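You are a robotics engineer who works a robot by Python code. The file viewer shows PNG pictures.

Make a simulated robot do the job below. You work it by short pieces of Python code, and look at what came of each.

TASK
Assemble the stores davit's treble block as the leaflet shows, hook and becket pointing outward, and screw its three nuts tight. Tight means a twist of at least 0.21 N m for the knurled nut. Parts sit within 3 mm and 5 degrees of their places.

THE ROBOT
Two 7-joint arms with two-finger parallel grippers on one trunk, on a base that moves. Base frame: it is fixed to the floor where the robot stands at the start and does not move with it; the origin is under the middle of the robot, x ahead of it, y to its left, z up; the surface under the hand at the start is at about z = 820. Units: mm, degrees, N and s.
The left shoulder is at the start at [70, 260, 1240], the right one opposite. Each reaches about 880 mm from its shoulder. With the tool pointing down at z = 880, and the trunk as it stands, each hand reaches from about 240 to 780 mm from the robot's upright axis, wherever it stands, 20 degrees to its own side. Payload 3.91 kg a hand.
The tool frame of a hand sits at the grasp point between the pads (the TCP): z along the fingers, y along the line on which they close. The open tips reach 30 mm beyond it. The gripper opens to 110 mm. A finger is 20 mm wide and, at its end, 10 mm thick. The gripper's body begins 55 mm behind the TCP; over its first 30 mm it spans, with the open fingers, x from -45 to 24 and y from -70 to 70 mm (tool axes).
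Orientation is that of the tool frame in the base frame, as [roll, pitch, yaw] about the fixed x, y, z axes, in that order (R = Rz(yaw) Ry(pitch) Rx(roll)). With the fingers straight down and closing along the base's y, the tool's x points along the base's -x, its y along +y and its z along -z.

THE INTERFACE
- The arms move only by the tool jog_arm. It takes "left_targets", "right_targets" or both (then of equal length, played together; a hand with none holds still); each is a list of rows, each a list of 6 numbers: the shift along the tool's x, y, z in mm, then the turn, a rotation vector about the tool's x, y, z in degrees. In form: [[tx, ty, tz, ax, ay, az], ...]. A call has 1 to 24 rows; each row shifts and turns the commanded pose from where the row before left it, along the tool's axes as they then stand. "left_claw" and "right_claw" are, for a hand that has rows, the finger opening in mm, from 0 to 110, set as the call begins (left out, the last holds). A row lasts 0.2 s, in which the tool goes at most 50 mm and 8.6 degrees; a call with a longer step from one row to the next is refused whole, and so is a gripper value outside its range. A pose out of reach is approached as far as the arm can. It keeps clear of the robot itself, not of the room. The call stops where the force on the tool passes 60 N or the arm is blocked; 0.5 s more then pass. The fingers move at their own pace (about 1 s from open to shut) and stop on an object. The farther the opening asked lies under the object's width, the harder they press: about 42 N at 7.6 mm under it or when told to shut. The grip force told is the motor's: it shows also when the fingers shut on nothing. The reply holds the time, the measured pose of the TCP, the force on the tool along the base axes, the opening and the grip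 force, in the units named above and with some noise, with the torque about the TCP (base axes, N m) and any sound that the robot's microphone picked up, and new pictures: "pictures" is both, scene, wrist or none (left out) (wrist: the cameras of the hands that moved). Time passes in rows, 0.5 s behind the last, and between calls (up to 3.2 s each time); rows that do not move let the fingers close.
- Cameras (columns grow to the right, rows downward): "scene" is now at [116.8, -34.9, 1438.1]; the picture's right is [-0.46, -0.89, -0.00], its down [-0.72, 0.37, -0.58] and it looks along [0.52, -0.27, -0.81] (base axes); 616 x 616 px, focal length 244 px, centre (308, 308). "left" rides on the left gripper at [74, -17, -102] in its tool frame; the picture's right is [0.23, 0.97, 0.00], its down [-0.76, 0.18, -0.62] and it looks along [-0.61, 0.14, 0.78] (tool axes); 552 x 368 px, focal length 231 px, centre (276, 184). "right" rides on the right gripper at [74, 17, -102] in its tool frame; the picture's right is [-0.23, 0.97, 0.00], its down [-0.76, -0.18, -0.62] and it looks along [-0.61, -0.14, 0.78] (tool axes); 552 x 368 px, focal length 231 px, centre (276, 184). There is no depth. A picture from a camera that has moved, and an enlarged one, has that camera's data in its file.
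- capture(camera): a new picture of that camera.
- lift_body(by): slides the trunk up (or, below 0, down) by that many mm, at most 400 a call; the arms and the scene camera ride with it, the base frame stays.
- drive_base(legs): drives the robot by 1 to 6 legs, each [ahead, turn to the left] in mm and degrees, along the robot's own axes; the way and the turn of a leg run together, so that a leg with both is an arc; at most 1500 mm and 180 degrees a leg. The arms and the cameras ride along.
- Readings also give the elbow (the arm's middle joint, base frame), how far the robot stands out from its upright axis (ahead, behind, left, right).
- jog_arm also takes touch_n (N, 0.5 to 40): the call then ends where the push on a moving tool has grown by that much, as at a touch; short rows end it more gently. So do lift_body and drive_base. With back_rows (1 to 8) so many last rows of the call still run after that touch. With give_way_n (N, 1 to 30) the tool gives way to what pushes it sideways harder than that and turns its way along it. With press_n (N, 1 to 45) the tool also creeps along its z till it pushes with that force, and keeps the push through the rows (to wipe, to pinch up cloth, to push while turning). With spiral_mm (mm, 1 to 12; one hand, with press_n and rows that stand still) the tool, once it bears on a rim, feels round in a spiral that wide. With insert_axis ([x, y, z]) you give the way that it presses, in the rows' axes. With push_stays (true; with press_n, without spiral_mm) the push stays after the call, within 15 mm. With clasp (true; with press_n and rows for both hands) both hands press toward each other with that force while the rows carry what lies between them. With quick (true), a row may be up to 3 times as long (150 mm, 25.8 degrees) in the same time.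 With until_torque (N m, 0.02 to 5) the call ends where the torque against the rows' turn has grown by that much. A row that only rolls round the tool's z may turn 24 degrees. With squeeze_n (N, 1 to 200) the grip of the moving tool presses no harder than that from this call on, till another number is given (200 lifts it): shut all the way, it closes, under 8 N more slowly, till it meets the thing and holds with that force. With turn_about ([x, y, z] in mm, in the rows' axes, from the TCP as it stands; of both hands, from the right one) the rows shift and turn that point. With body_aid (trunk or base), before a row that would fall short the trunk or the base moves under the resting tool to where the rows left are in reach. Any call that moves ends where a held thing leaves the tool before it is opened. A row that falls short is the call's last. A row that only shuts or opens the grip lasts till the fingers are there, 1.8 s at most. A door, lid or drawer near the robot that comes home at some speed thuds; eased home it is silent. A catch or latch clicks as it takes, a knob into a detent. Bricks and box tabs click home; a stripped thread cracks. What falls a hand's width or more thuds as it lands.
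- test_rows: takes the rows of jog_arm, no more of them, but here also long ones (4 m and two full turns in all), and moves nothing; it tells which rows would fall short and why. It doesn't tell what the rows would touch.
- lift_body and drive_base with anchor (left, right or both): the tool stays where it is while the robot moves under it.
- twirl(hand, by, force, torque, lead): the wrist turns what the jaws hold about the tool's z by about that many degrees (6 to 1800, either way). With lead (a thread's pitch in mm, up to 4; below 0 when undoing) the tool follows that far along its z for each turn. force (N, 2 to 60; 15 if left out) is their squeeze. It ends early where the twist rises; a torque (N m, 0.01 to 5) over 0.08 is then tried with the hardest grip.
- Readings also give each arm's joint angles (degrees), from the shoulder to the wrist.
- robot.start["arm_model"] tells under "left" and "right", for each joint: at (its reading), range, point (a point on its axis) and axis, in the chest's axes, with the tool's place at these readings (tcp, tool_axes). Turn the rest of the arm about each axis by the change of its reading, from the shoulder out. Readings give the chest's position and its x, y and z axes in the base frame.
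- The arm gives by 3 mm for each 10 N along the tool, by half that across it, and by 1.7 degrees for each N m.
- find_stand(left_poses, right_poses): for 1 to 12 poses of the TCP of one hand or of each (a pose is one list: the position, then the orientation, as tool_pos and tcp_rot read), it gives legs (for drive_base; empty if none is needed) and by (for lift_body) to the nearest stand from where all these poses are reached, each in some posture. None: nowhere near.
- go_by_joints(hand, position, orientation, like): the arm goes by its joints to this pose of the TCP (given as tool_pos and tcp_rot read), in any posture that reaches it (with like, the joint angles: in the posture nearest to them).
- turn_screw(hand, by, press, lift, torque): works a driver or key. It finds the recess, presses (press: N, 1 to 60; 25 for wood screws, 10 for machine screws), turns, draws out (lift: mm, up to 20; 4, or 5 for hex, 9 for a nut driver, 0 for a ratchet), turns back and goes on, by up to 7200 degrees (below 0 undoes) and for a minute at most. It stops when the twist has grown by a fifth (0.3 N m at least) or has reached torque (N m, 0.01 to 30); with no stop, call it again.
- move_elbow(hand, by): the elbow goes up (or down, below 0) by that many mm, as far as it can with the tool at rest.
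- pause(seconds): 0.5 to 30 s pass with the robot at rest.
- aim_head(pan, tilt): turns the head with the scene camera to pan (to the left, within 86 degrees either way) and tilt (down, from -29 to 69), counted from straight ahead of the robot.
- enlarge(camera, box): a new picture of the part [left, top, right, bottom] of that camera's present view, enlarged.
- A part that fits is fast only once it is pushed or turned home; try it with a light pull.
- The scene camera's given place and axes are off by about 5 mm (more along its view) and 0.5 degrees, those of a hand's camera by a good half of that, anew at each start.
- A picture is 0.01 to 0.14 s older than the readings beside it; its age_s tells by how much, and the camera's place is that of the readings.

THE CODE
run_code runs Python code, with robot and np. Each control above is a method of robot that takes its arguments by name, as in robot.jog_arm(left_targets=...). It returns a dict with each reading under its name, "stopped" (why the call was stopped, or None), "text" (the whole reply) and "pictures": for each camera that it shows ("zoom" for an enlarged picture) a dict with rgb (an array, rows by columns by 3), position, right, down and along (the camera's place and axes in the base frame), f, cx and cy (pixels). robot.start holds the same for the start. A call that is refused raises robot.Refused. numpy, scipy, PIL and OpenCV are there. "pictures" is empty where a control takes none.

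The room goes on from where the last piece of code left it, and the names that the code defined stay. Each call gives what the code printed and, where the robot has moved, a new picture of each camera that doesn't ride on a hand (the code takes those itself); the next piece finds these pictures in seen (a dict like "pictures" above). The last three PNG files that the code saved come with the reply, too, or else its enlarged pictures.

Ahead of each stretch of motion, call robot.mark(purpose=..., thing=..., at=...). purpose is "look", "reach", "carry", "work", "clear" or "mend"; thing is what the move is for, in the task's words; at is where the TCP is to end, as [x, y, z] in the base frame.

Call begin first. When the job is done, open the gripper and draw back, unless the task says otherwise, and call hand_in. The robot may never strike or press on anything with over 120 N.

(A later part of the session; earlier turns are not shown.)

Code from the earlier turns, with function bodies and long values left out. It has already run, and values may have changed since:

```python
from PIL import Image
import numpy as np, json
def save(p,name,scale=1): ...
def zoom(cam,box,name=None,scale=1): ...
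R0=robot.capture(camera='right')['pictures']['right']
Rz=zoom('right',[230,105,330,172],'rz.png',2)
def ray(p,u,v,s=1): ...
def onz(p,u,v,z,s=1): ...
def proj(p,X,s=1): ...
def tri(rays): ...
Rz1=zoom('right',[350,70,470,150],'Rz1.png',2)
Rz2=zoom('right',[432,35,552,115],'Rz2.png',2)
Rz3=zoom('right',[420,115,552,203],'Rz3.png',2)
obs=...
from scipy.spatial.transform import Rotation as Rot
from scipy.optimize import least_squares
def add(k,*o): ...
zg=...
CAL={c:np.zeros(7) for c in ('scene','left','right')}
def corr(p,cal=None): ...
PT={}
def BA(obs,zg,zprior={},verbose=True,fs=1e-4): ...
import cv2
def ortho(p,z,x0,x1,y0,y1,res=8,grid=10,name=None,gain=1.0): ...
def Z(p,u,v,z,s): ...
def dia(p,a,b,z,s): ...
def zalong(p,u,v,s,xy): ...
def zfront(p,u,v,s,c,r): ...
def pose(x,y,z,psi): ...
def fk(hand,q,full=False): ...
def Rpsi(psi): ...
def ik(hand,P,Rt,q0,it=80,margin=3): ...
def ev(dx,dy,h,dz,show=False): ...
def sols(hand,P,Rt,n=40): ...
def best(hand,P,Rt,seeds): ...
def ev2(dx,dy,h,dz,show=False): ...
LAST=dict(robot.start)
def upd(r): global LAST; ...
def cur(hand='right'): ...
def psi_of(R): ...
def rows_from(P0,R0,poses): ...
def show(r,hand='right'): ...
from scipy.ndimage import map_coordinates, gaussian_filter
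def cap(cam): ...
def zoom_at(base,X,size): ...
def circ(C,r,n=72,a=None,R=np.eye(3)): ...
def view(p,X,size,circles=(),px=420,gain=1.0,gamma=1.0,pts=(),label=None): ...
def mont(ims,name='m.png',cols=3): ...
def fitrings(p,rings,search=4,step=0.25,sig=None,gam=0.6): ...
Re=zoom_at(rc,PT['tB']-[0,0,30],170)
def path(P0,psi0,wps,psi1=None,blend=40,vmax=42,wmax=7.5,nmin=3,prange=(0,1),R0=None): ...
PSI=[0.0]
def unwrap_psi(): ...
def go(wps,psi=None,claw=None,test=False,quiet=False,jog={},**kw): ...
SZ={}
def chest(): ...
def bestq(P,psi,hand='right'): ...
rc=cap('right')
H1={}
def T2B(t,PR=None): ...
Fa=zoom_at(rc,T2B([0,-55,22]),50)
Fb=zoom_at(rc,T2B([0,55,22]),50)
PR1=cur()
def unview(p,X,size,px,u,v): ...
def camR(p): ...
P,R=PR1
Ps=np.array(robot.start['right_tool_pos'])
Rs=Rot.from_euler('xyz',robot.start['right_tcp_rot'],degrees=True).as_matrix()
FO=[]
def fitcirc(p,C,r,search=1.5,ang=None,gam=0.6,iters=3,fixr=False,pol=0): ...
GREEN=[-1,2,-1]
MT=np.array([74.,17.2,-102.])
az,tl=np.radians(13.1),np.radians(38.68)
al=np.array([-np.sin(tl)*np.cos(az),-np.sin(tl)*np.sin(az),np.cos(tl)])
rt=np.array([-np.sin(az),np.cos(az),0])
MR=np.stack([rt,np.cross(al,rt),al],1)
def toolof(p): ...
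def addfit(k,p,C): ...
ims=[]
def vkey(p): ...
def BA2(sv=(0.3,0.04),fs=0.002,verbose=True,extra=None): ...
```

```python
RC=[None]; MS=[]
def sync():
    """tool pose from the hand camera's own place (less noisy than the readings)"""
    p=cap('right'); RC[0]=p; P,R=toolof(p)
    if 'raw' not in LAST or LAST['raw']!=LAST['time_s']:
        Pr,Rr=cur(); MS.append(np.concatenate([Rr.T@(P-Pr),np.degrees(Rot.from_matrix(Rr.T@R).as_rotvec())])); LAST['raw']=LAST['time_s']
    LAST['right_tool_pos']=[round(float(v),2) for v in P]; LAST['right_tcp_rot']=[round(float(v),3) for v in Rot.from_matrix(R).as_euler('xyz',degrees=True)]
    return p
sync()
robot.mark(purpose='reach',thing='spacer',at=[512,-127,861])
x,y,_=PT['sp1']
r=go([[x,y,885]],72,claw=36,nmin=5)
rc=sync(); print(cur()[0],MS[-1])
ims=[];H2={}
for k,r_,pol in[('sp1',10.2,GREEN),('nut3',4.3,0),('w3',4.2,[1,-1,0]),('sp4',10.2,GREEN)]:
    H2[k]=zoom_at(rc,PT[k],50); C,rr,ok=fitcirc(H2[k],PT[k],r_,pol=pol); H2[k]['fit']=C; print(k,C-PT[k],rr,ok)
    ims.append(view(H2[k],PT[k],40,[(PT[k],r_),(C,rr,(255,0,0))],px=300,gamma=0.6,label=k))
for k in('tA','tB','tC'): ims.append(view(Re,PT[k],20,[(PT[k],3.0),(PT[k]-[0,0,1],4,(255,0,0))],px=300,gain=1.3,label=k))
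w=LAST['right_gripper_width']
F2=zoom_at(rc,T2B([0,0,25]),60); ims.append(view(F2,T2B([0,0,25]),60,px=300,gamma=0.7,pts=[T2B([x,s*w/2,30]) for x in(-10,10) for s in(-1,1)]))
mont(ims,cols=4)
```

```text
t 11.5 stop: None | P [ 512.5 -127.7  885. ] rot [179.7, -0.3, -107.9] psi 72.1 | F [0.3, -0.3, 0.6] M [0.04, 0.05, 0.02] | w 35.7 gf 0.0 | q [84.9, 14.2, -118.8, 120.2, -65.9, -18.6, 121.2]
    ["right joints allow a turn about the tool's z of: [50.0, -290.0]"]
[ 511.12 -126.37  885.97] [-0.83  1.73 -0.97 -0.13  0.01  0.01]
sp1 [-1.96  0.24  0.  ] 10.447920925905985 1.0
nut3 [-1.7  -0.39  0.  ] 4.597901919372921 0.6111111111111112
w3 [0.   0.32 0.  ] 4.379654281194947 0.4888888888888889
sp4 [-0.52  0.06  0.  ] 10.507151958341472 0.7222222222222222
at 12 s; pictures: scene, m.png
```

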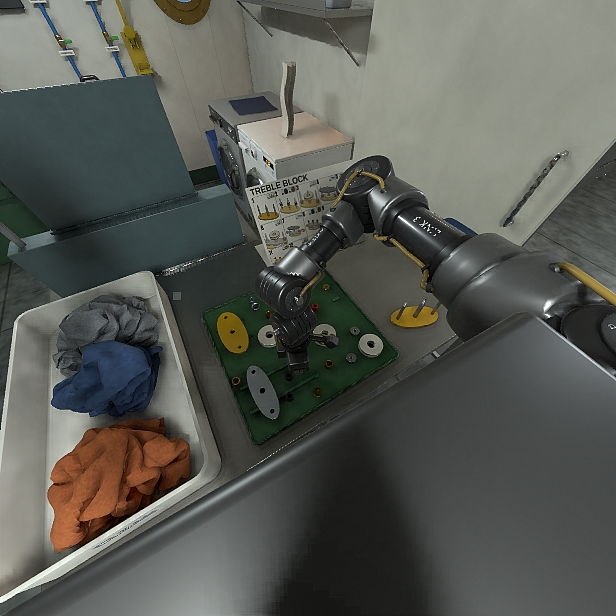

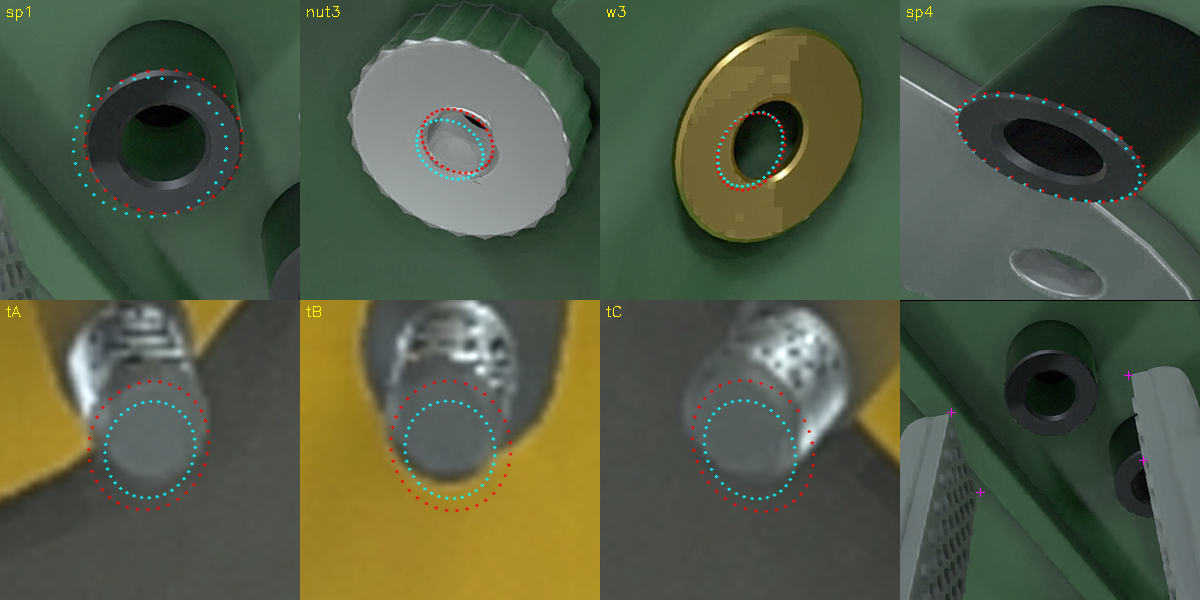

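```python
for i in range(4):
    p=cap('right'); P,R=toolof(p); z_=zoom_at(p,PT['sp1'],50); C,rr,ok=fitcirc(z_,PT['sp1']+[-1.5,0,0],10.3,pol=GREEN)
    print('cam',P,np.round(Rot.from_matrix(R).as_euler('xyz',degrees=True),2),'sp1 tool',R.T@(C-P),'base',C,ok,p['age_s'])
    if i<3:
        r=upd(robot.pause(seconds=0.5)); print('   read',r['time_s'],r['right_tool_pos'],r['right_tcp_rot'],r['chest position'],r['chest axes'][2],r['right_joint angles'],r['right_wrist_force'])
```

```text
cam [ 511.12 -126.37  885.97] [ 179.57   -0.31 -107.91] sp1 tool [ 0.83  0.42 47.25] base [ 510.04 -127.17  838.73] 0.9888888888888889 0.044
   read 12.0 [512.4, -127.6, 885.2] [179.7, -0.3, -107.9] [149.5, -0.4, 1298.0] [0.0001, 0.0001, 1.0] [84.9, 14.2, -118.8, 120.3, -65.9, -18.7, 121.2] [-0.2, -0.1, 0.3]
cam [ 511.04 -126.36  886.09] [ 179.59   -0.3  -107.89] sp1 tool [ 0.8   0.37 47.36] base [ 510.04 -127.14  838.73] 0.9777777777777777 0.022
   read 12.5 [512.5, -127.7, 885.2] [179.7, -0.3, -107.9] [149.5, -0.4, 1298.0] [0.0002, 0.0001, 1.0] [84.9, 14.2, -118.8, 120.3, -65.9, -18.7, 121.2] [0.4, 0.0, -0.8]
cam [ 511.15 -126.46  886.09] [ 179.59   -0.31 -107.9 ] sp1 tool [ 0.81  0.43 47.36] base [ 510.09 -127.24  838.73] 0.9777777777777777 0.033
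   read 13.0 [512.5, -127.7, 885.2] [179.7, -0.3, -107.9] [149.5, -0.4, 1298.0] [0.0002, 0.0001, 1.0] [84.9, 14.2, -118.8, 120.3, -65.9, -18.7, 121.2] [-0.6, -0.2, 0.9]
cam [ 511.15 -126.46  886.09] [ 179.59   -0.31 -107.9 ] sp1 tool [ 0.81  0.41 47.36] base [ 510.11 -127.24  838.73] 1.0 0.044
at 13 s; pictures: scene, 093_zoom.png, 096_zoom.png, 099_zoom.png
```

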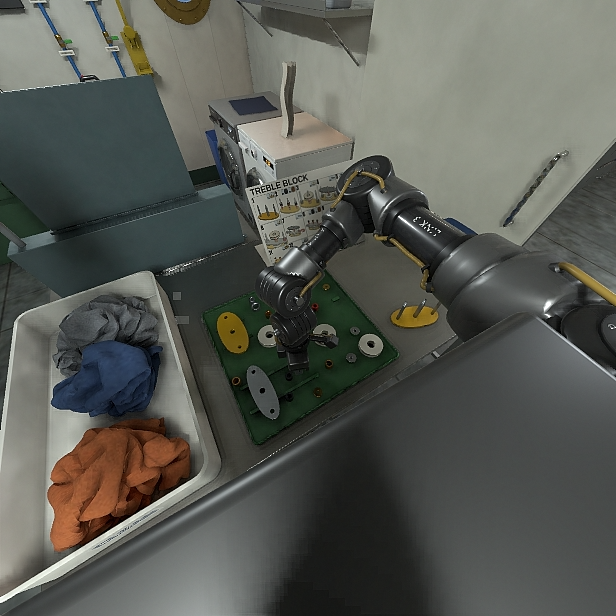

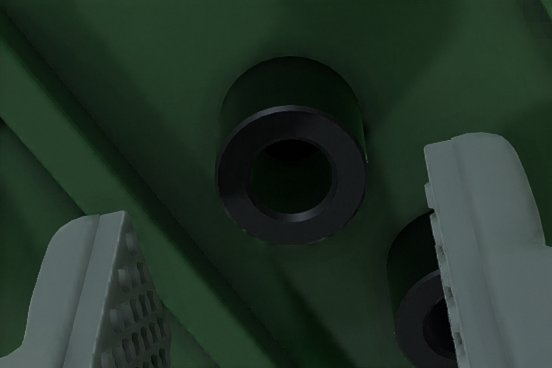

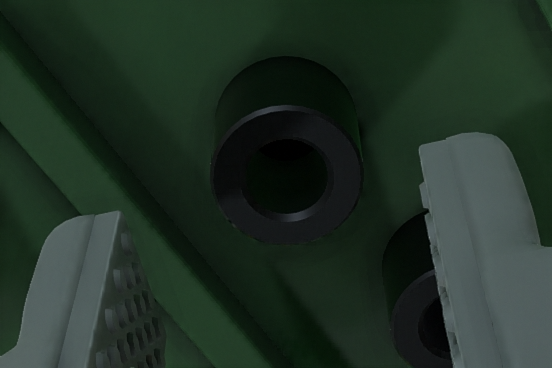

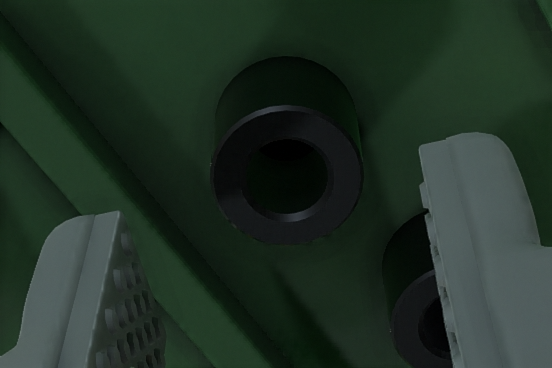

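```python
def rel(d,n=None,step=5.0,claw=None,quiet=False,dpsi=0,**jog):
    """straight move by d (base frame) from the commanded pose"""
    P,R=cur(); d=np.array(d,float); n=n or max(1,int(np.ceil(np.linalg.norm(d)/step)))
    rows=rows_from(P,R,[(P+d*(i+1)/n,Rot.from_euler('z',dpsi*(i+1)/n,degrees=True).as_matrix()@R) for i in range(n)])
    if claw is not None: jog['right_claw']=float(claw)
    r=upd(robot.jog_arm(right_targets=rows,**jog)); PSI[0]+=dpsi
    if not quiet or r['stopped']: show(r)
    return r
def grip(w,sq=None,n=1):
    a={} if sq is None else {'squeeze_n':sq}
    r=upd(robot.jog_arm(right_targets=[[0]*6]*n,right_claw=float(w),**a)); show(r); return r
def look():
    p=cap('right'); RC[0]=p; return p
def TC(t,p=None):
    P,R=toolof(p or RC[0]); return P+R@np.array(t,float)
def inT(X,p=None):
    P,R=toolof(p or RC[0]); return R.T@(np.array(X)-P)
rc=look()
d=C-TC([0,0,22.5]); print(d)
r=rel(d,touch_n=4)
rc=look(); z_=zoom_at(rc,TC([0,0,22.5]),50); C2,rr,ok=fitcirc(z_,TC([0,0,22.5]),10.4,pol=GREEN,search=2); print(inT(C2),rr,ok)
ims=[view(z_,TC([0,0,22.5]),50,[(C2,rr)],px=400,gamma=0.6)]
if not r['stopped'] and np.abs(inT(C2)[:2]).max()<2.5:
    r=grip(0,sq=20)
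    rc=look(); z_=zoom_at(rc,TC([0,0,22.5]),50); ims.append(view(z_,TC([0,0,22.5]),50,[(TC([0,0,22.5]),10.5)],px=400,gamma=0.6))
mont(ims)
```

```text
[ -0.85  -0.72 -24.85]
t 15.0 stop: stopped in row 5 (right hand): the force on the tool changed by as much as was asked; the commanded pose now lies on the row's line, as far along as the tool got | P [ 512.2 -127.4  863.3] rot [179.7, -0.3, -107.9] psi 72.1 | F [-0.6, -0.9, -0.2] M [-0.03, 0.0, -0.05] | w 35.6 gf 0.1 | q [81.9, 13.9, -120.7, 117.0, -63.6, -21.0, 118.1]
    ["right joints allow a turn about the tool's z of: [50.0, -290.0]", "stopped in row 5 (right hand): the force on the tool changed by as much as was asked; the commanded pose now lies on the row's line, as far along as the tool got"]
[ 0.14 -0.11 22.5 ] 10.35110622151583 0.7888888888888889
at 15 s; pictures: scene, m.png
```

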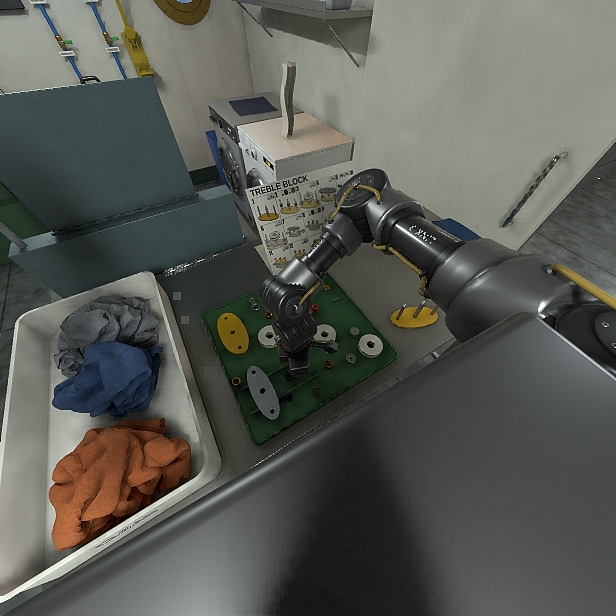

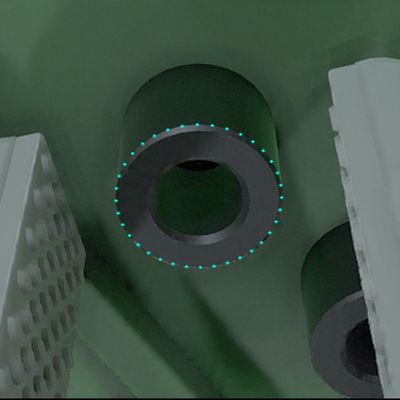

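```python
print(toolof(rc)[0],cur()[0])
sc=cap('scene'); s_=zoom_at(sc,TC([0,0,25]),80)
w=LAST['right_gripper_width']
pts=[TC([x,s*w/2,30]) for x in(-10,10) for s in(-1,1)]
mont([view(s_,TC([0,0,25]),90,[(C2,10.35),(PT['sp2'],10.4,(255,0,0))],px=500,gamma=0.6,pts=pts),view(zoom_at(rc,TC([0,0,25]),80),TC([0,0,25]),80,px=500,gamma=0.6,pts=pts)])
```

```text
[ 510.81 -127.59  860.9 ] [ 512.2 -127.4  863.3]
at 15 s; pictures: m.png
```

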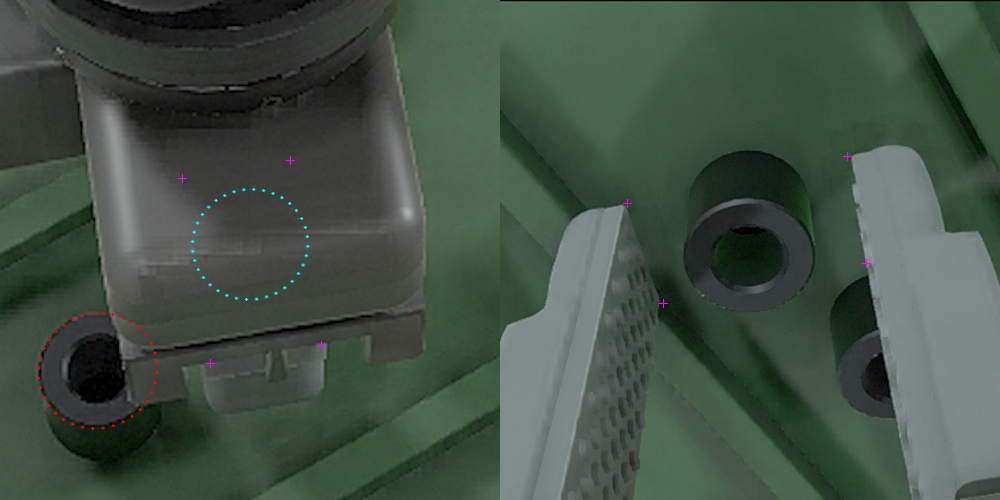

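```python
def repose(p,P,R):
    """hand-camera picture placed by the tool reading and the nominal mount"""
    if 'orig' not in p: p['orig']={k:p[k] for k in('position','right','down','along')}
    Rc=R@MR; p['position']=np.array(P)+R@MT; p['right'],p['down'],p['along']=Rc[:,0],Rc[:,1],Rc[:,2]; return p
def RR(e): return Rot.from_euler('xyz',e,degrees=True).as_matrix()
PR2=(np.array([512.5,-127.7,885.2]),RR([179.7,-0.3,-107.9])); PR3=cur()
# pixel observations of the two last views
for k,r_,pol,g in[('sp1',10.4,GREEN,[-2,.2,0]),('sp4',10.4,GREEN,[-.5,0,0]),('w3',4.2,[1,-1,0],[-1.2,-1,0]),('nut3',4.3,0,[-2,0,0])]:
    C_,rr,ok=fitcirc(H2[k],PT[k]+g,r_,pol=pol); print(k,C_-PT[k],rr,ok); addfit(k,H2[k],C_)
addfit('sp1',z_,C2)
# stud tops in the view after the drive (picked in the last montage)
for k,(u,v) in zip(('tA','tB','tC'),((149,133),(447-300,132),(746-600,129))):
    uv=unview(Re,PT[k],20,300,u,v); add(k,Re,uv[0],uv[1],1)
import copy
CAL0=copy.deepcopy(CAL);PT0=copy.deepcopy(PT)
print('--- stated camera places'); BA2(sv=(0.3,0.04),verbose=False); print(PT['sp1'],PT['tB'])
for p in(Rz,Rz1,Rz2,Rz3,R0): repose(p,Ps,Rs)
repose(Re,np.array([501.2,-522.6,1156.7]),RR([180,-0.1,180]))
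for p in list(H1.values())+[Fa,Fb]: repose(p,*PR1)
for p in H2.values(): repose(p,*PR2)
repose(z_,*PR3)
print('--- by tool readings'); FG=BA2(sv=(0.3,0.04))
```

```text
sp1 [-1.96  0.23  0.  ] 10.447948249676518 0.9888888888888889
sp4 [-0.52  0.06  0.  ] 10.502567199324996 0.7111111111111111
w3 [-2.38  0.27  0.  ] 4.3144224545984065 0.9333333333333333
nut3 [-1.79  0.44  0.  ] 4.752056507224682 0.4888888888888889
--- stated camera places
cost 44.5 fingers [ 0.03 -0.06 -0.23 -0.04] [0.27 0.13 0.26 0.13]
scene [-5.7   3.78  1.56 -0.28  0.23  0.1   0.  ] 0.0004
left [-0.1   0.95  0.44 -0.    0.04  0.04  0.  ] 0.0014
right [-0.62 -1.39  2.28  0.11  0.13  0.06 -0.  ] -0.0006
[ 510.8  -127.8   839.44] [ 495.79 -544.6   915.33]
--- by tool readings
cost 44.7 fingers [ 0.04  0.11 -0.14 -0.04] [0.18 0.22 0.19 0.21]
scene [-4.82  3.86  0.47 -0.22  0.12  0.18  0.  ] 0.0005
left [-0.22  1.64 -0.43 -0.11  0.08  0.09  0.  ] 0.0019
right [-0.62 -1.69  2.11  0.03  0.17  0.16  0.  ] 0.0007
[413.0, -54.3, 1277.6] [-0.01  0.05 -0.   -0.    0.    0.  ]
[275.9, -505.2, 1259.0] [-0.01  0.27  0.08 -0.03 -0.01  0.02]
[427.4, -505.4, 1258.8] [ 0.07 -0.16 -0.14  0.02  0.01  0.  ]
[470.0, -194.0, 1046.9] [ 0.06 -0.27 -0.08  0.02  0.01 -0.02]
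[473.8, -192.2, 965.8] [ 0.06 -0.73 -0.06  0.02  0.    0.  ]
[474.1, -192.5, 987.7] [-0.09  1.27  0.15 -0.03 -0.    0.01]
[116.8, -34.9, 1438.1] [ 0.03  0.09 -0.02 -0.02  0.02 -0.  ]
[265.2, -34.7, 1496.9] [-0.07 -0.06  0.02  0.01 -0.01  0.01]
sheaveA [ 474.57 -351.2   838.6 ] [0.63 0.22]
sheaveB [ 569.75 -246.36  838.71] [0.26 0.14 0.15]
sheaveC [644.76 -94.92 838.63] [0.24 0.3  0.24]
nut1 [ 537.71 -336.3   834.8 ] [0.55 0.11]
nut2 [ 468.72 -276.47  834.64] [0.23 0.35 0.75]
nut3 [ 564.91 -160.39  834.85] [0.17 0.4  0.09 0.05 0.13]
bush1 [ 481.38 -209.04  838.94] [0.31 0.12 0.03]
bush2 [ 718.91 -122.08  838.92] [0.84 0.11 0.11]
bush3 [554.63  39.9  838.97] [0.28 0.11]
sp1 [ 512.03 -127.49  838.96] [0.06 0.05 0.18 0.   0.15 0.08]
sp2 [502.11 -93.74 839.  ] [0.14 0.28 0.32 0.03]
sp3 [451.43 -71.24 838.96] [0.08 0.03]
sp4 [ 741.07 -172.46  838.97] [0.26 0.25 0.02]
p1a [438.48 -16.7  835.03] [0.2  0.07]
p1b [498.59 -13.66 835.02] [0.16 0.06]
p1c [558.77 -10.74 835.03] [0.08 0.03]
p2a [ 791.71 -155.48  828.5 ] [0.09 0.03]
p2b [ 794.25 -215.26  828.49] [0.1  0.04]
ya [648.91  -1.11 837.68] [0.24 0.1 ]
yb [709.1    1.92 837.66] [0.21 0.04 0.07]
yc [769.23   4.91 837.71] [0.11 0.14 0.1 ]
beckEye [763.2  -95.6  842.54] [0.34 0.14]
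beckBoss [798.92 -94.42 838.96] [0.23 0.09]
w3 [ 429.7  -144.98  823.73] [0.12 0.05 0.08 0.1  0.04]
tA [ 515.42 -488.65  914.13] [0.37 0.02 0.05]
tB [ 496.85 -545.68  914.18] [0.63 0.13 0.03]
tC [ 477.96 -602.74  914.22] [0.45 0.05 0.05]
w1 [ 795.   -344.56  833.21] [0.05 0.04]
w2 [ 735.21 -347.6   833.21] [0.04 0.03]
hookBoss [ 676.36 -270.2   838.96] [0.]
p2c [ 796.44 -275.21  828.49] [0.]
at 15 s; pictures: none, as the robot has not moved
```

```python
def meanpose(p,PR):
    o=p.get('orig') or {k:p[k] for k in('position','right','down','along')}
    Pc,Rc=toolof(o); Pr,Rr=PR
    return (Pc+Pr)/2,Rot.from_matrix([Rc,Rr]).mean().as_matrix()
for ps,PR in[((Rz,Rz1,Rz2,Rz3,R0),(Ps,Rs)),((Re,),(np.array([501.2,-522.6,1156.7]),RR([180,-0.1,180]))),(list(H1.values())+[Fa,Fb],PR1),(list(H2.values()),PR2),((z_,),PR3)]:
    for p in ps: repose(p,*meanpose(p,PR))
FG=BA2(sv=(0.6,0.07),verbose=False); print(PT['sp1'],PT['tA'],PT['tB'],PT['tC'])
EST=[None]
def look():
    p=cap('right'); EST[0]=meanpose(p,cur()); repose(p,*EST[0]); RC[0]=p; return p
def zh(X,size):
    p=zoom_at(RC[0],X,size); return repose(p,*EST[0])
robot.mark(purpose='reach',thing='spacer',at=[512,-127,862])
r=grip(0,sq=20)
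rc=look(); z_=zh(TC([0,0,23]),50); C2,rr,ok=fitcirc(z_,TC([0,0,23]),10.4,pol=GREEN,search=1.5,ang=np.radians(np.r_[np.linspace(-50,50,30),np.linspace(130,230,30)]+72)); print(inT(C2),rr,ok)
mont([view(z_,TC([0,0,23]),50,[(C2,rr)],px=400,gamma=0.6)])
x,y,z=PT['tC']
go([[512,-127.5,975],[x,y,975],[x,y,z+30+10+12]],72,test=True)
```

```text
cost 33.8 fingers [ 0.04  0.   -0.17 -0.04] [0.25 0.16 0.25 0.15]
scene [-4.95  3.63  0.82 -0.25  0.15  0.13  0.  ] 0.0005
left [-0.24  1.2  -0.06 -0.05  0.07  0.05  0.  ] 0.0017
right [-0.67 -1.61  2.17  0.05  0.16  0.1   0.  ] 0.0002
[ 511.42 -127.7   839.09] [ 514.77 -488.23  914.8 ] [ 496.29 -545.15  914.86] [ 477.49 -602.1   914.91]
t 16.4 stop: None | P [ 512.5 -127.8  863.1] rot [179.7, -0.4, -108.0] psi 72.0 | F [-0.2, 0.0, 0.7] M [-0.01, -0.03, 0.04] | w 18.9 gf 20.2 | q [81.8, 14.0, -120.7, 116.9, -63.7, -21.0, 118.0]
    ["right joints allow a turn about the tool's z of: [50.0, -290.0]"]
[-0.71 -0.25 22.99] 10.436204944167754 0.9333333333333333
16 every row is in reach
at 16 s; pictures: scene, m.png
```

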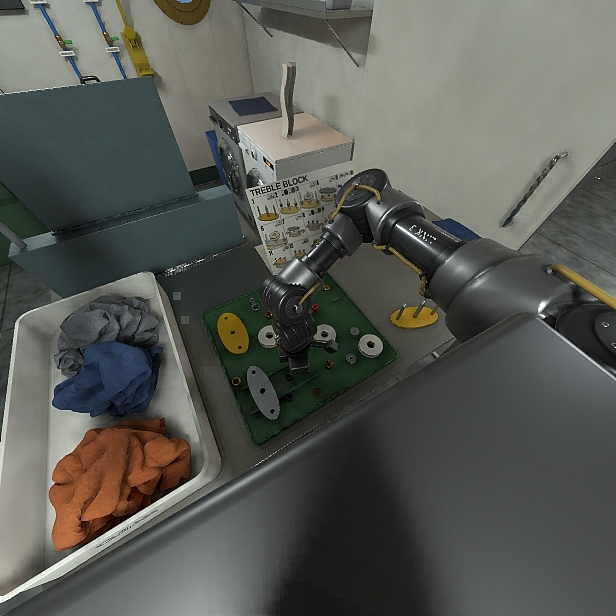

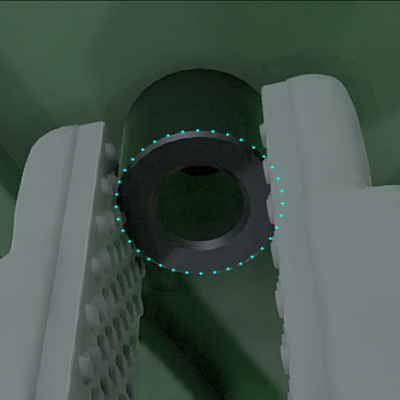

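```python
def carry(tgt,psi,lift=45,zsafe=None,test=False,**kw):
    P,R=cur(); tgt=np.array(tgt,float); zs=zsafe or tgt[2]+6
    B=PT['tB'][:2]; a=P[:2]; b=tgt[:2]
    ts=np.linspace(0,1,101); dist=np.linalg.norm(a+np.outer(ts,b-a)-B,axis=1); t=ts[np.argmax(dist<150)]
    m=a+(b-a)*max(t,0.25)
    wps=[[a[0],a[1],P[2]+lift],[m[0],m[1],zs],tgt]
    return go(wps,psi,blend=[28,60],test=test,prange=(0.08,0.85),**kw)
robot.mark(purpose='carry',thing='spacer',at=[477.5,-602,867])
x,y,z=PT['tC']
r=carry([x,y,z+40+10],72)
rc=look(); print(EST[0][0],r['right_elbow'],r['chest position'])
save(rc,'R.png',1.5)
z1=zh(TC([0,0,40]),90); save(z1,'z1.png',1.5)
```

```text
t 19.9 stop: None | P [ 475.8 -603.8  962.3] rot [-179.8, 0.2, -108.0] psi 72.0 | F [-0.2, -0.3, -0.3] M [0.0, 0.02, 0.02] | w 18.9 gf 20.8 | q [103.5, 89.6, -119.1, 104.6, -74.5, -3.8, 32.4]
    ["right joints allow a turn about the tool's z of: [140.0, -200.0]"]
[ 475.07 -602.73  962.37] [253.5, -637.1, 1293.1] [146.8, -0.8, 1301.0]
at 20 s; pictures: scene, R.png, z1.png
```

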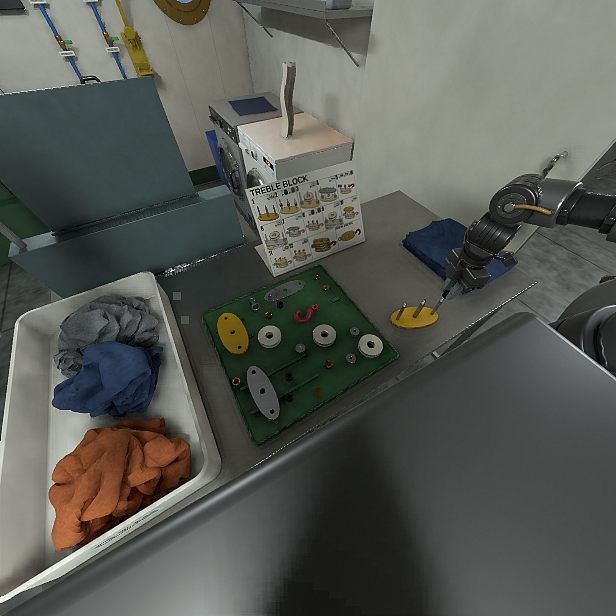

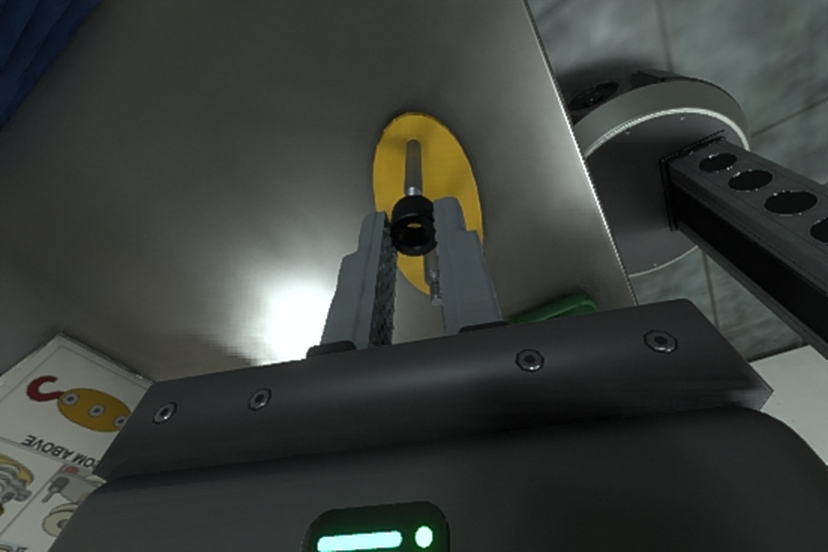

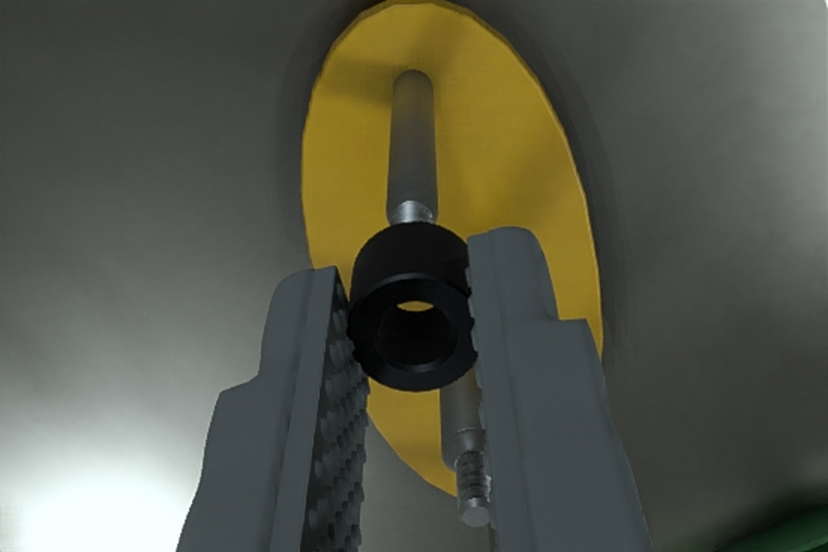

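```python
sc=cap('scene'); X=PT['tC']; s1=zoom_at(sc,X,80); z1=zh(TC([0,0,45]),60)
C2,rr,ok=fitcirc(z1,TC([-0.7,-0.25,23]),10.4,pol=0,search=1.0,ang=np.radians(np.r_[np.linspace(-50,50,30),np.linspace(130,230,30)]+72)); print(inT(C2),rr,ok)
hold=np.array([-0.7,-0.25,23])
def stud(k,top=None):
    X=PT[k] if top is None else top; rb=7 if k=='tB' else 5
    return [(X,3.0),(X-[0,0,17],4,(255,0,0)),(X-[0,0,88],rb,(255,0,0))]
cs=stud('tC')+stud('tB')+[(TC(hold),10.45,(0,255,0)),(TC(hold+[0,0,17]),10.45,(0,255,0))]
z2=zh(TC([0,0,45]),100)
mont([view(s1,X,70,cs,px=520,gamma=0.7),view(z2,TC([0,0,38]),95,cs,px=520,gamma=0.7)])
print(TC(hold+[0,0,17])-X)
```

```text
[-1.14 -0.29 23.  ] 10.07831589936428 0.9166666666666666
[-1.79 -0.    7.47]
at 20 s; pictures: m.png
```

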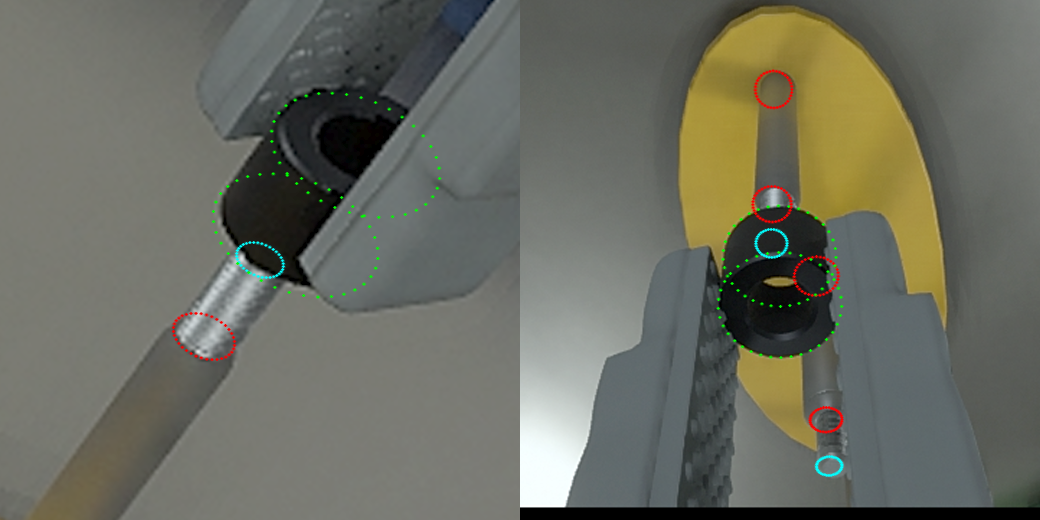

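```python
def bearing(p,X):
    q=corr(p); b=np.array(X,float)[:2]-q['position'][:2]; b/=np.linalg.norm(b); return b,np.array([b[1],-b[0]])
def sideimg(p,X,z0,z1,half=18,res=10,gam=0.6):
    q=corr(p); b,n=bearing(p,X); u=np.arange(-half,half,1/res)+0.5/res; z=np.arange(z1,z0,-1/res)
    U,Zz=np.meshgrid(u,z); P=np.stack([X[0]+U*n[0],X[1]+U*n[1],Zz],-1); uv=proj(q,P).astype(np.float32)-0.5
    return u,cv2.remap(((np.asarray(p['rgb'])/255.)**gam).astype(np.float32),uv[...,0],uv[...,1],cv2.INTER_CUBIC)
def edge(p,X,z0,z1,u0,search=2.0):
    u,im=sideimg(p,X,z0,z1,half=abs(u0)+search+2,res=20); pr=gaussian_filter(im.mean(0),(3,0)); g=np.linalg.norm(np.gradient(pr,axis=0),axis=1)*20
    m=np.abs(u-u0)<search; j=np.argmax(g*m); return float(u[j]),float(g[j])
def sideview(p,X,z0,z1,half=18,res=10,lines=(),label=None):
    u,im=sideimg(p,X,z0,z1,half,res); im=np.ascontiguousarray(np.clip(im*255,0,255).astype(np.uint8))
    for uu,za,zb in lines:
        c=int(round((uu+half)*res-0.5))
        for zz in np.arange(za,zb,1.2): cv2.circle(im,(c,int((z1-zz)*res)),1,(0,255,255),-1)
    for zz in np.arange(np.ceil(z0/5)*5,z1,5): cv2.putText(im,'-%d'%zz,(0,int((z1-zz)*res)+4),0,0.35,(255,255,0),1)
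    if label: cv2.putText(im,label,(40,14),0,0.45,(255,255,0),1)
    return im
X=PT['tC']; zt=X[2]
ims=[]
for p,zr in((s1,(zt-38,zt-24)),(z2,(zt-75,zt-30))):
    e=[edge(p,X,*zr,s*4.8) for s in(-1,1)]; print('stud',e)
    ln=[(a,*zr) for a,_ in e]
    if p is s1:
        e2=edge(p,X,zt+10,zt+16,-10.5,3); print('part',e2); ln.append((e2[0],zt+10,zt+16))
    ims.append(sideview(p,X,zt-45,zt+35,res=7,lines=ln))
print(bearing(s1,X),bearing(z2,X),(TC(hold)-X)[:2]@bearing(z2,X)[1])
mont(ims)
```

```text
stud [(-4.624999999999941, 0.46881526708602905), (5.275000000000199, 0.5186220407485962)]
part (-8.5249999999999, 1.0220450162887573)
stud [(-6.024999999999961, 0.3745003938674927), (3.7750000000001775, 0.540514349937439)]
(array([ 0.35, -0.94]), array([-0.94, -0.35])) (array([0.53, 0.85]), array([ 0.85, -0.53])) -1.5701444046720319
at 20 s; pictures: m.png
```

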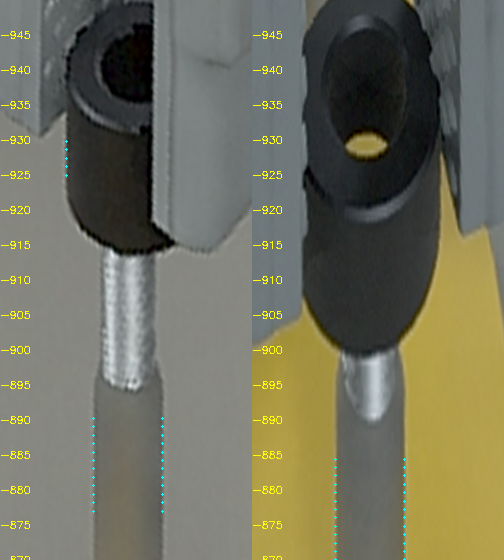

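```python
CR=[RR([-179.9,0.28,-108.05])]   # commanded orientation, tracked
def est():
    if EST[0] is None or LAST.get('est_t')!=LAST['time_s']: look()
    return EST[0]
def look():
    p=cap('right'); EST[0]=meanpose(p,cur()); repose(p,*EST[0]); RC[0]=p; LAST['est_t']=LAST['time_s']; return p
def show(r,hand='right'):
    P,R=cur(hand); st=r.get('stopped')
    print('t',r.get('time_s'),'| P',P,LAST[hand+'_tcp_rot'],'| F',LAST[hand+'_wrist_force'],'M',LAST[hand+'_moment'],'| w',LAST[hand+'_gripper_width'],'gf',LAST[hand+'_finger_force'],'| q',[int(v) for v in LAST[hand+'_joint angles']],('STOP: '+st[:110]) if st else '')
    keys=('time_s','left_','right_','trunk','robot x','stands','chest','head','right joints allow','left joints allow')
    extra=[l for l in r['text'].split('\n') if l.strip() and not l.startswith(keys) and l!=st]
    if extra: print('   ',extra)
def play(P0,poses,claw=None,**jog):
    rows=rows_from(P0,CR[0],poses)
    for i in range(0,len(rows),24):
        a=dict(jog)
        if claw is not None and i==0: a['right_claw']=float(claw)
        r=upd(robot.jog_arm(right_targets=rows[i:i+24],**a))
        if r['stopped']: break
    if not r['stopped'] or np.degrees(Rot.from_matrix(poses[-1][1].T@cur()[1]).magnitude())<0.8: CR[0]=poses[-1][1]
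    else: CR[0]=cur()[1]
    show(r); return r
def go(wps,psi=None,claw=None,test=False,jog={},**kw):
    P0=est()[0]; psi=PSI[0] if psi is None else psi
    poses=path(P0,PSI[0],wps,psi,**kw)
    if test:
        rows=rows_from(P0,CR[0],poses); print(len(rows),robot.test_rows(right_targets=rows[:24])['text']); return
    r=play(P0,poses,claw,**jog); PSI[0]=psi; return r
def down(dxy,dz,dpsi=0,first=4.0,step=5.0,claw=None,**jog):
    """shift by dxy within the first mm, then straight down by dz in all"""
    PSI[0]+=dpsi; R=Rpsi(PSI[0]); first=min(first,dz); n=int(np.ceil((dz-first)/step-1e-6))
    poses=[(np.array([dxy[0],dxy[1],-first]),R)]+[(np.array([dxy[0],dxy[1],-first-(dz-first)*(i+1)/n]),R) for i in range(n)]
    return play(np.zeros(3),poses,claw,**jog)
r=down([1.3,1.2],95,touch_n=6)
rc=look(); print(EST[0][0])
sc=cap('scene'); X=PT['tC']-[0,0,60]
mont([view(zoom_at(sc,X,130),X,130,px=420,gamma=0.7),view(zh(TC([0,0,25]),100),TC([0,0,25]),100,px=420,gamma=0.7)])
```

```text
t 24.3 | P [ 476.8 -603.   865.3] [-179.9, 0.1, -107.9] | F [0.0, -0.5, 0.0] M [-0.03, 0.06, -0.03] | w 18.9 gf 20.2 | q [87, 82, -126, 96, -51, -4, 31] 
[ 477.1  -602.27  866.07]
at 24 s; pictures: scene, m.png
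```

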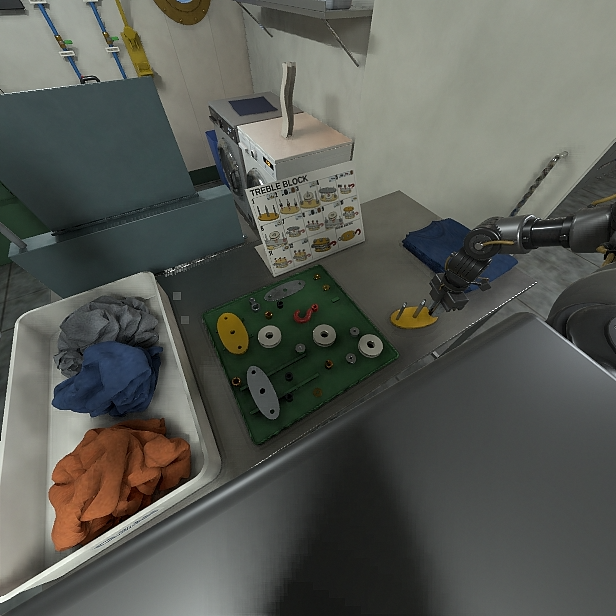

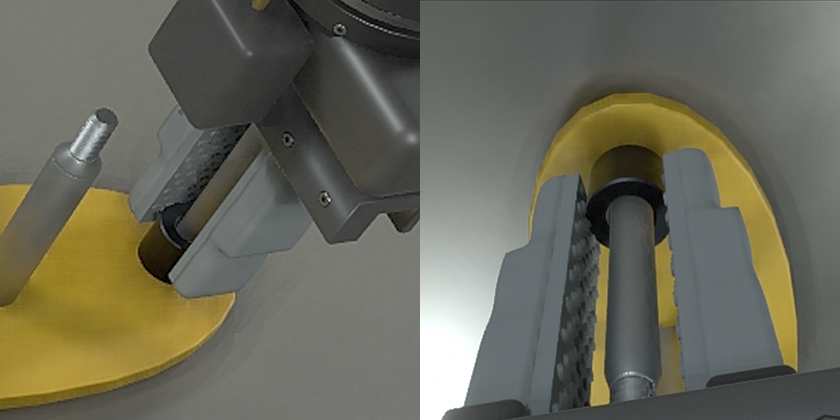

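```python
def leave(tgt,psi,open_to,claw2=None,test=False,zclear=None,zarr=35,**kw):
    """open, rise clear of the studs, and go over tgt"""
    P=est()[0]; tgt=np.array(tgt,float); zs=zclear or PT['tB'][2]+30+12
    B=PT['tB'][:2]; a=P[:2]; b=tgt[:2]
    ts=np.linspace(0,1,101); dist=np.linalg.norm(a+np.outer(ts,b-a)-B,axis=1); ins=np.where(dist<150)[0]; t=min(ts[ins.max()],0.75)
    m=a+(b-a)*t
    wps=[[a[0],a[1],zs+22],[m[0],m[1],zs+10]]+([[b[0],b[1],tgt[2]+zarr]] if zarr else [])+[tgt]
    L=np.linalg.norm(np.diff(np.array([P]+wps),axis=0),axis=1)
    poses=path(P,PSI[0],wps,psi,blend=[20,60,25][:len(wps)-1],prange=((L[0]+5)/L.sum(),1-(zarr*0.6)/L.sum()),**kw)
    if test:
        rows=rows_from(P,CR[0],poses); print(len(rows),robot.test_rows(right_targets=rows[:24])['text']); return
    if claw2 is None:
        r=play(P,[(P,CR[0])]+poses,open_to)
    else:
        k=next(i for i,(p,_) in enumerate(poses) if p[2]>zs)+1
        r=play(P,[(P,CR[0])]+poses[:k],open_to)
        if not r['stopped']: r=play(poses[k-1][0],poses[k:],claw2)
    PSI[0]=psi; return r
def find(k,r_,pol,size=50,search=2.5,ang=None,X=None,show_=True,extra=()):
    X=PT[k] if X is None else np.array(X,float)
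    p=zh(X,size); C,rr,ok=fitcirc(p,X,r_,pol=pol,search=search,ang=ang); C,rr,ok=fitcirc(p,C,r_,pol=pol,search=1.0,ang=ang)
    print(k,'off',C-X,'r %.2f ok %.2f'%(rr,ok),'tool',inT(C))
    im=view(p,C,size,[(C,rr)]+[(C+[0,0,dz],r2,(255,0,0)) for dz,r2 in extra],px=330,gamma=0.6,label=k)
    return C,rr,ok,im,p
robot.mark(purpose='clear',thing='spacer',at=[477,-602,975])
x,y,z=PT['sp2']
robot.mark(purpose='reach',thing='second spacer',at=[x,y,z+22.5])
r=leave([x,y,z+45],72,32)
look(); C,rr,ok,im,p=find('sp2',10.45,GREEN)
sc=cap('scene'); X=PT['tB']-[0,0,50]; sb=zoom_at(sc,X,200)
mont([im,view(sb,X,180,stud('tA')+stud('tB')+stud('tC'),px=330,gamma=0.8)])
```

```text
t 28.8 | P [503.4 -94.8 883.3] [180.0, 0.0, -108.0] | F [0.5, 0.0, -0.5] M [-0.05, -0.01, 0.0] | w 31.6 gf 0.0 | q [83, 8, -117, 118, -67, -19, 125] 
sp2 off [ 0.72 -0.57  0.  ] r 10.32 ok 0.94 tool [-0.34  0.43 44.13]
at 29 s; pictures: scene, m.png
```

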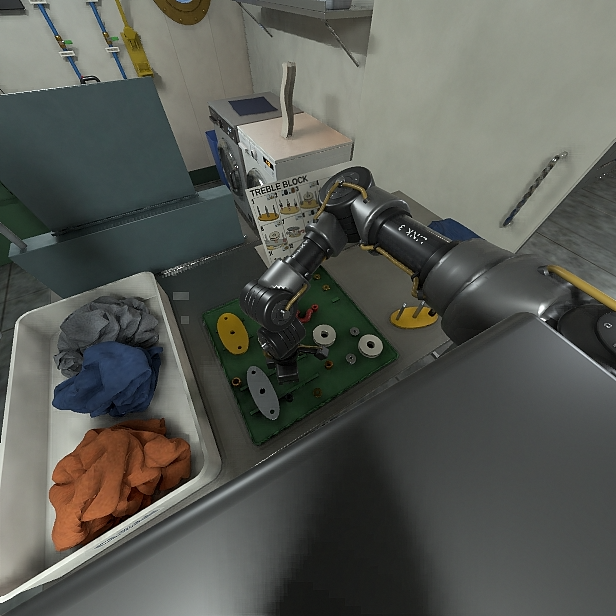

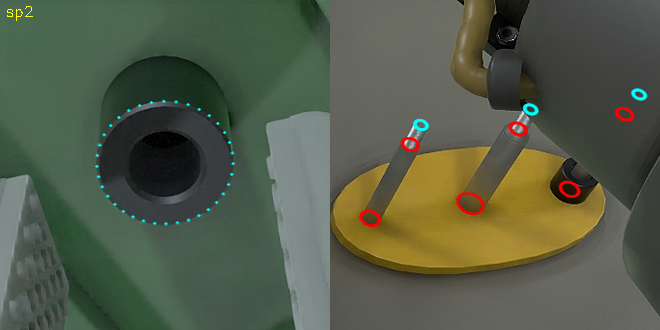

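```python
def depthfix(C,rr,rtrue,wt=0.5):
    o=corr(RC[0])['position']; return o+(C-o)*(1+wt*(rtrue/rr-1))
def take(C,ztool,sq=20,xoff=0,touch=4,dpsi=0):
    d=C-TC([xoff,0,ztool]); print('take',d)
    r=down(d[:2],-d[2],touch_n=touch,first=5,dpsi=dpsi)
    if r['stopped']: return r
    return grip(0,sq=sq)
ANG=lambda: np.radians(np.r_[np.linspace(-50,50,30),np.linspace(130,230,30)]+PSI[0])
def held(ztool,r_,pol,size=50,x0=0,ang=None):
    look(); p=zh(TC([x0,0,ztool]),size); a=ANG() if ang is None else ang
    C,rr,ok=fitcirc(p,TC([x0,-0.2,ztool]),r_,pol=pol,search=1.8,ang=a); print('held',inT(C),'r %.2f ok %.2f'%(rr,ok))
    return inT(C),rr,view(p,C,size,[(C,rr)],px=330,gamma=0.6)
def align(k,hold,rpart,zpart,zst=(-38,-24),zsh=(-75,-30),rs=None,show_=True,pside=-1,half=18):
    """offset of the held part's axis from stud k, from the upright edges in both cameras"""
    look(); sc=cap('scene'); X=PT[k]; zt=X[2]; rs=rs or (7 if k=='tB' else 5)
    s1=zoom_at(sc,X,80); z2=zh(X-[0,0,25],100); ims=[];A=[];B=[];Bs=[]
    H=TC(hold)
    for p,zr in((s1,zst),(z2,zsh)):
        zr=(zt+zr[0],zt+zr[1]); e=[edge(p,X,*zr,s*rs,2.6) for s in(-1,1)]; us=(e[0][0]+e[1][0])/2; ln=[(a,*zr) for a,_ in e]; n=bearing(p,X)[1]
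        up=(H-X)[:2]@n
        if p is s1 and zpart is not None:
            za,zb=H[2]+zpart[0],H[2]+zpart[1]
            e2=edge(p,X,za,zb,up+pside*rpart,2.2); ln.append((e2[0],za,zb)); print('  part by hand %.2f by edge %.2f (%.2f)'%(up,e2[0]-pside*rpart,e2[1])); up=e2[0]-pside*rpart
        print('  ',p['cam'],'stud %.2f width %.2f part %.2f'%(us,e[1][0]-e[0][0],up))
        A.append(n);B.append(up-us);Bs.append(us); ims.append(sideview(p,X,zt+min(zsh[0],zst[0],-30)+(25 if zsh[0]<-60 else -3),zt+30,res=5,lines=ln,half=half))
    off=np.linalg.solve(np.array(A),np.array(B)); print('  offset',off,'by poses',(H-X)[:2],'z of part top over stud %.1f'%(H[2]-zt))
    return off,np.concatenate(ims,1)
def hcat(ims,name='m.png'):
    h=max(i.shape[0] for i in ims); Image.fromarray(np.concatenate([np.pad(i,((0,h-i.shape[0]),(0,0),(0,0))) for i in ims],1)).save(name)
C=depthfix(C,rr,10.45)
r=take(C,22.5)
hold,rr,im=held(22.5,10.45,GREEN)
if 17<LAST['right_gripper_width']<21:
    x,y,z=PT['tA']; robot.mark(purpose='carry',thing='second spacer',at=[x,y,866])
    r=carry([x,y,z+39.5+10],72)
    off,im2=align('tA',hold,10.5,(-14,-8)); hcat([im,im2])
```

```text
take [ -0.08   0.84 -22.53]
t 30.1 | P [502.8 -92.8 861.4] [180.0, 0.0, -108.0] | F [-0.7, 0.1, -0.1] M [0.01, 0.01, 0.02] | w 31.6 gf 0.0 | q [80, 8, -118, 115, -66, -21, 122] 
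t 31.9 | P [502.5 -92.9 861.4] [180.0, 0.0, -108.0] | F [-0.2, 0.6, -0.2] M [0.01, 0.02, -0.01] | w 19.6 gf 20.0 | q [80, 8, -118, 115, -66, -21, 122] 
held [-0.12 -0.17 22.5 ] r 10.39 ok 0.92
t 34.9 | P [ 514.8 -489.8  965.6] [180.0, 0.0, -108.0] | F [-0.4, -1.3, -1.5] M [-0.03, 0.02, 0.03] | w 19.6 gf 19.8 | q [103, 75, -122, 117, -70, -6, 58] 
  part by hand 0.24 by edge 0.42 (0.80)
   scene stud 0.30 width 9.85 part 0.42
   right stud -0.42 width 9.80 part 0.96
  offset [ 0.7  -1.54] by poses [ 0.39 -1.23] z of part top over stud 28.0
at 35 s; pictures: scene, m.png
```

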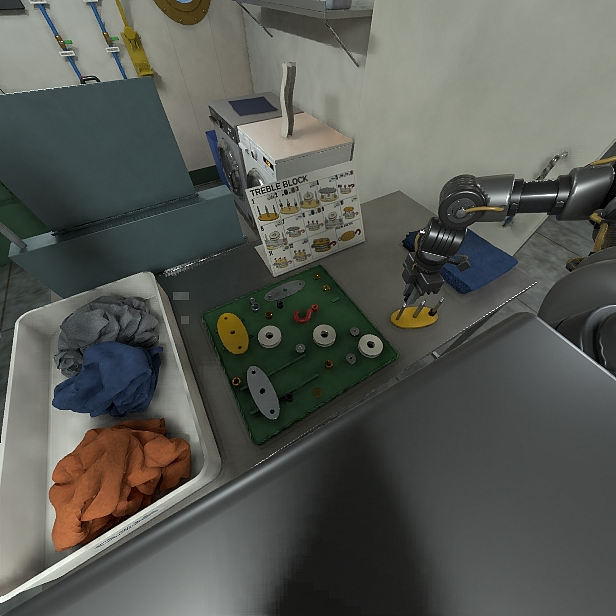

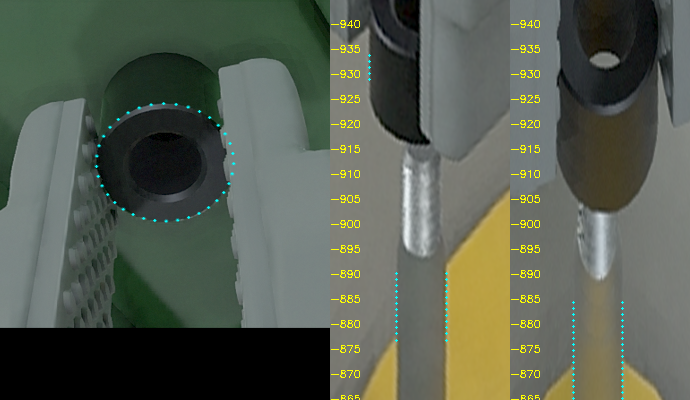

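```python
r=down(-off,99.5,touch_n=6); look(); zb=TC(hold)[2]-17; print('bottom z',zb)
if zb<829:
    x,y,z=PT['bush1']
    robot.mark(purpose='reach',thing='first bush',at=[x,y,z+22.5])
    r=leave([x,y,z+45],72,34)
    look(); C,rr,ok,im,p=find('bush1',10.9,[-1,1,0],extra=[(0,7.5)])
    sc=cap('scene'); X=PT['tB']-[0,0,50]; sb=zoom_at(sc,X,200)
    mont([im,view(sb,X,180,stud('tA')+stud('tB')+stud('tC'),px=330,gamma=0.8)])
```

```text
t 39.9 | P [ 513.8 -487.2  866. ] [180.0, 0.0, -108.0] | F [-0.4, 0.5, 0.9] M [0.02, -0.02, 0.0] | w 18.9 gf 17.4 | q [86, 70, -124, 108, -53, -12, 52] STOP: stopped in row 21 (right hand): the force on the tool changed by as much as was asked; the commanded pose now 
bottom z 826.8773432625395
t 43.4 | P [ 480.5 -207.6  883.6] [180.0, 0.0, -108.1] | F [0.1, 0.2, -0.7] M [-0.04, -0.01, -0.01] | w 33.9 gf 0.1 | q [81, 27, -119, 130, -68, -26, 117] 
bush1 off [-0.26  0.27  0.  ] r 11.04 ok 1.00 tool [ 1.01 -1.04 44.21]
at 43 s; pictures: scene, m.png
```

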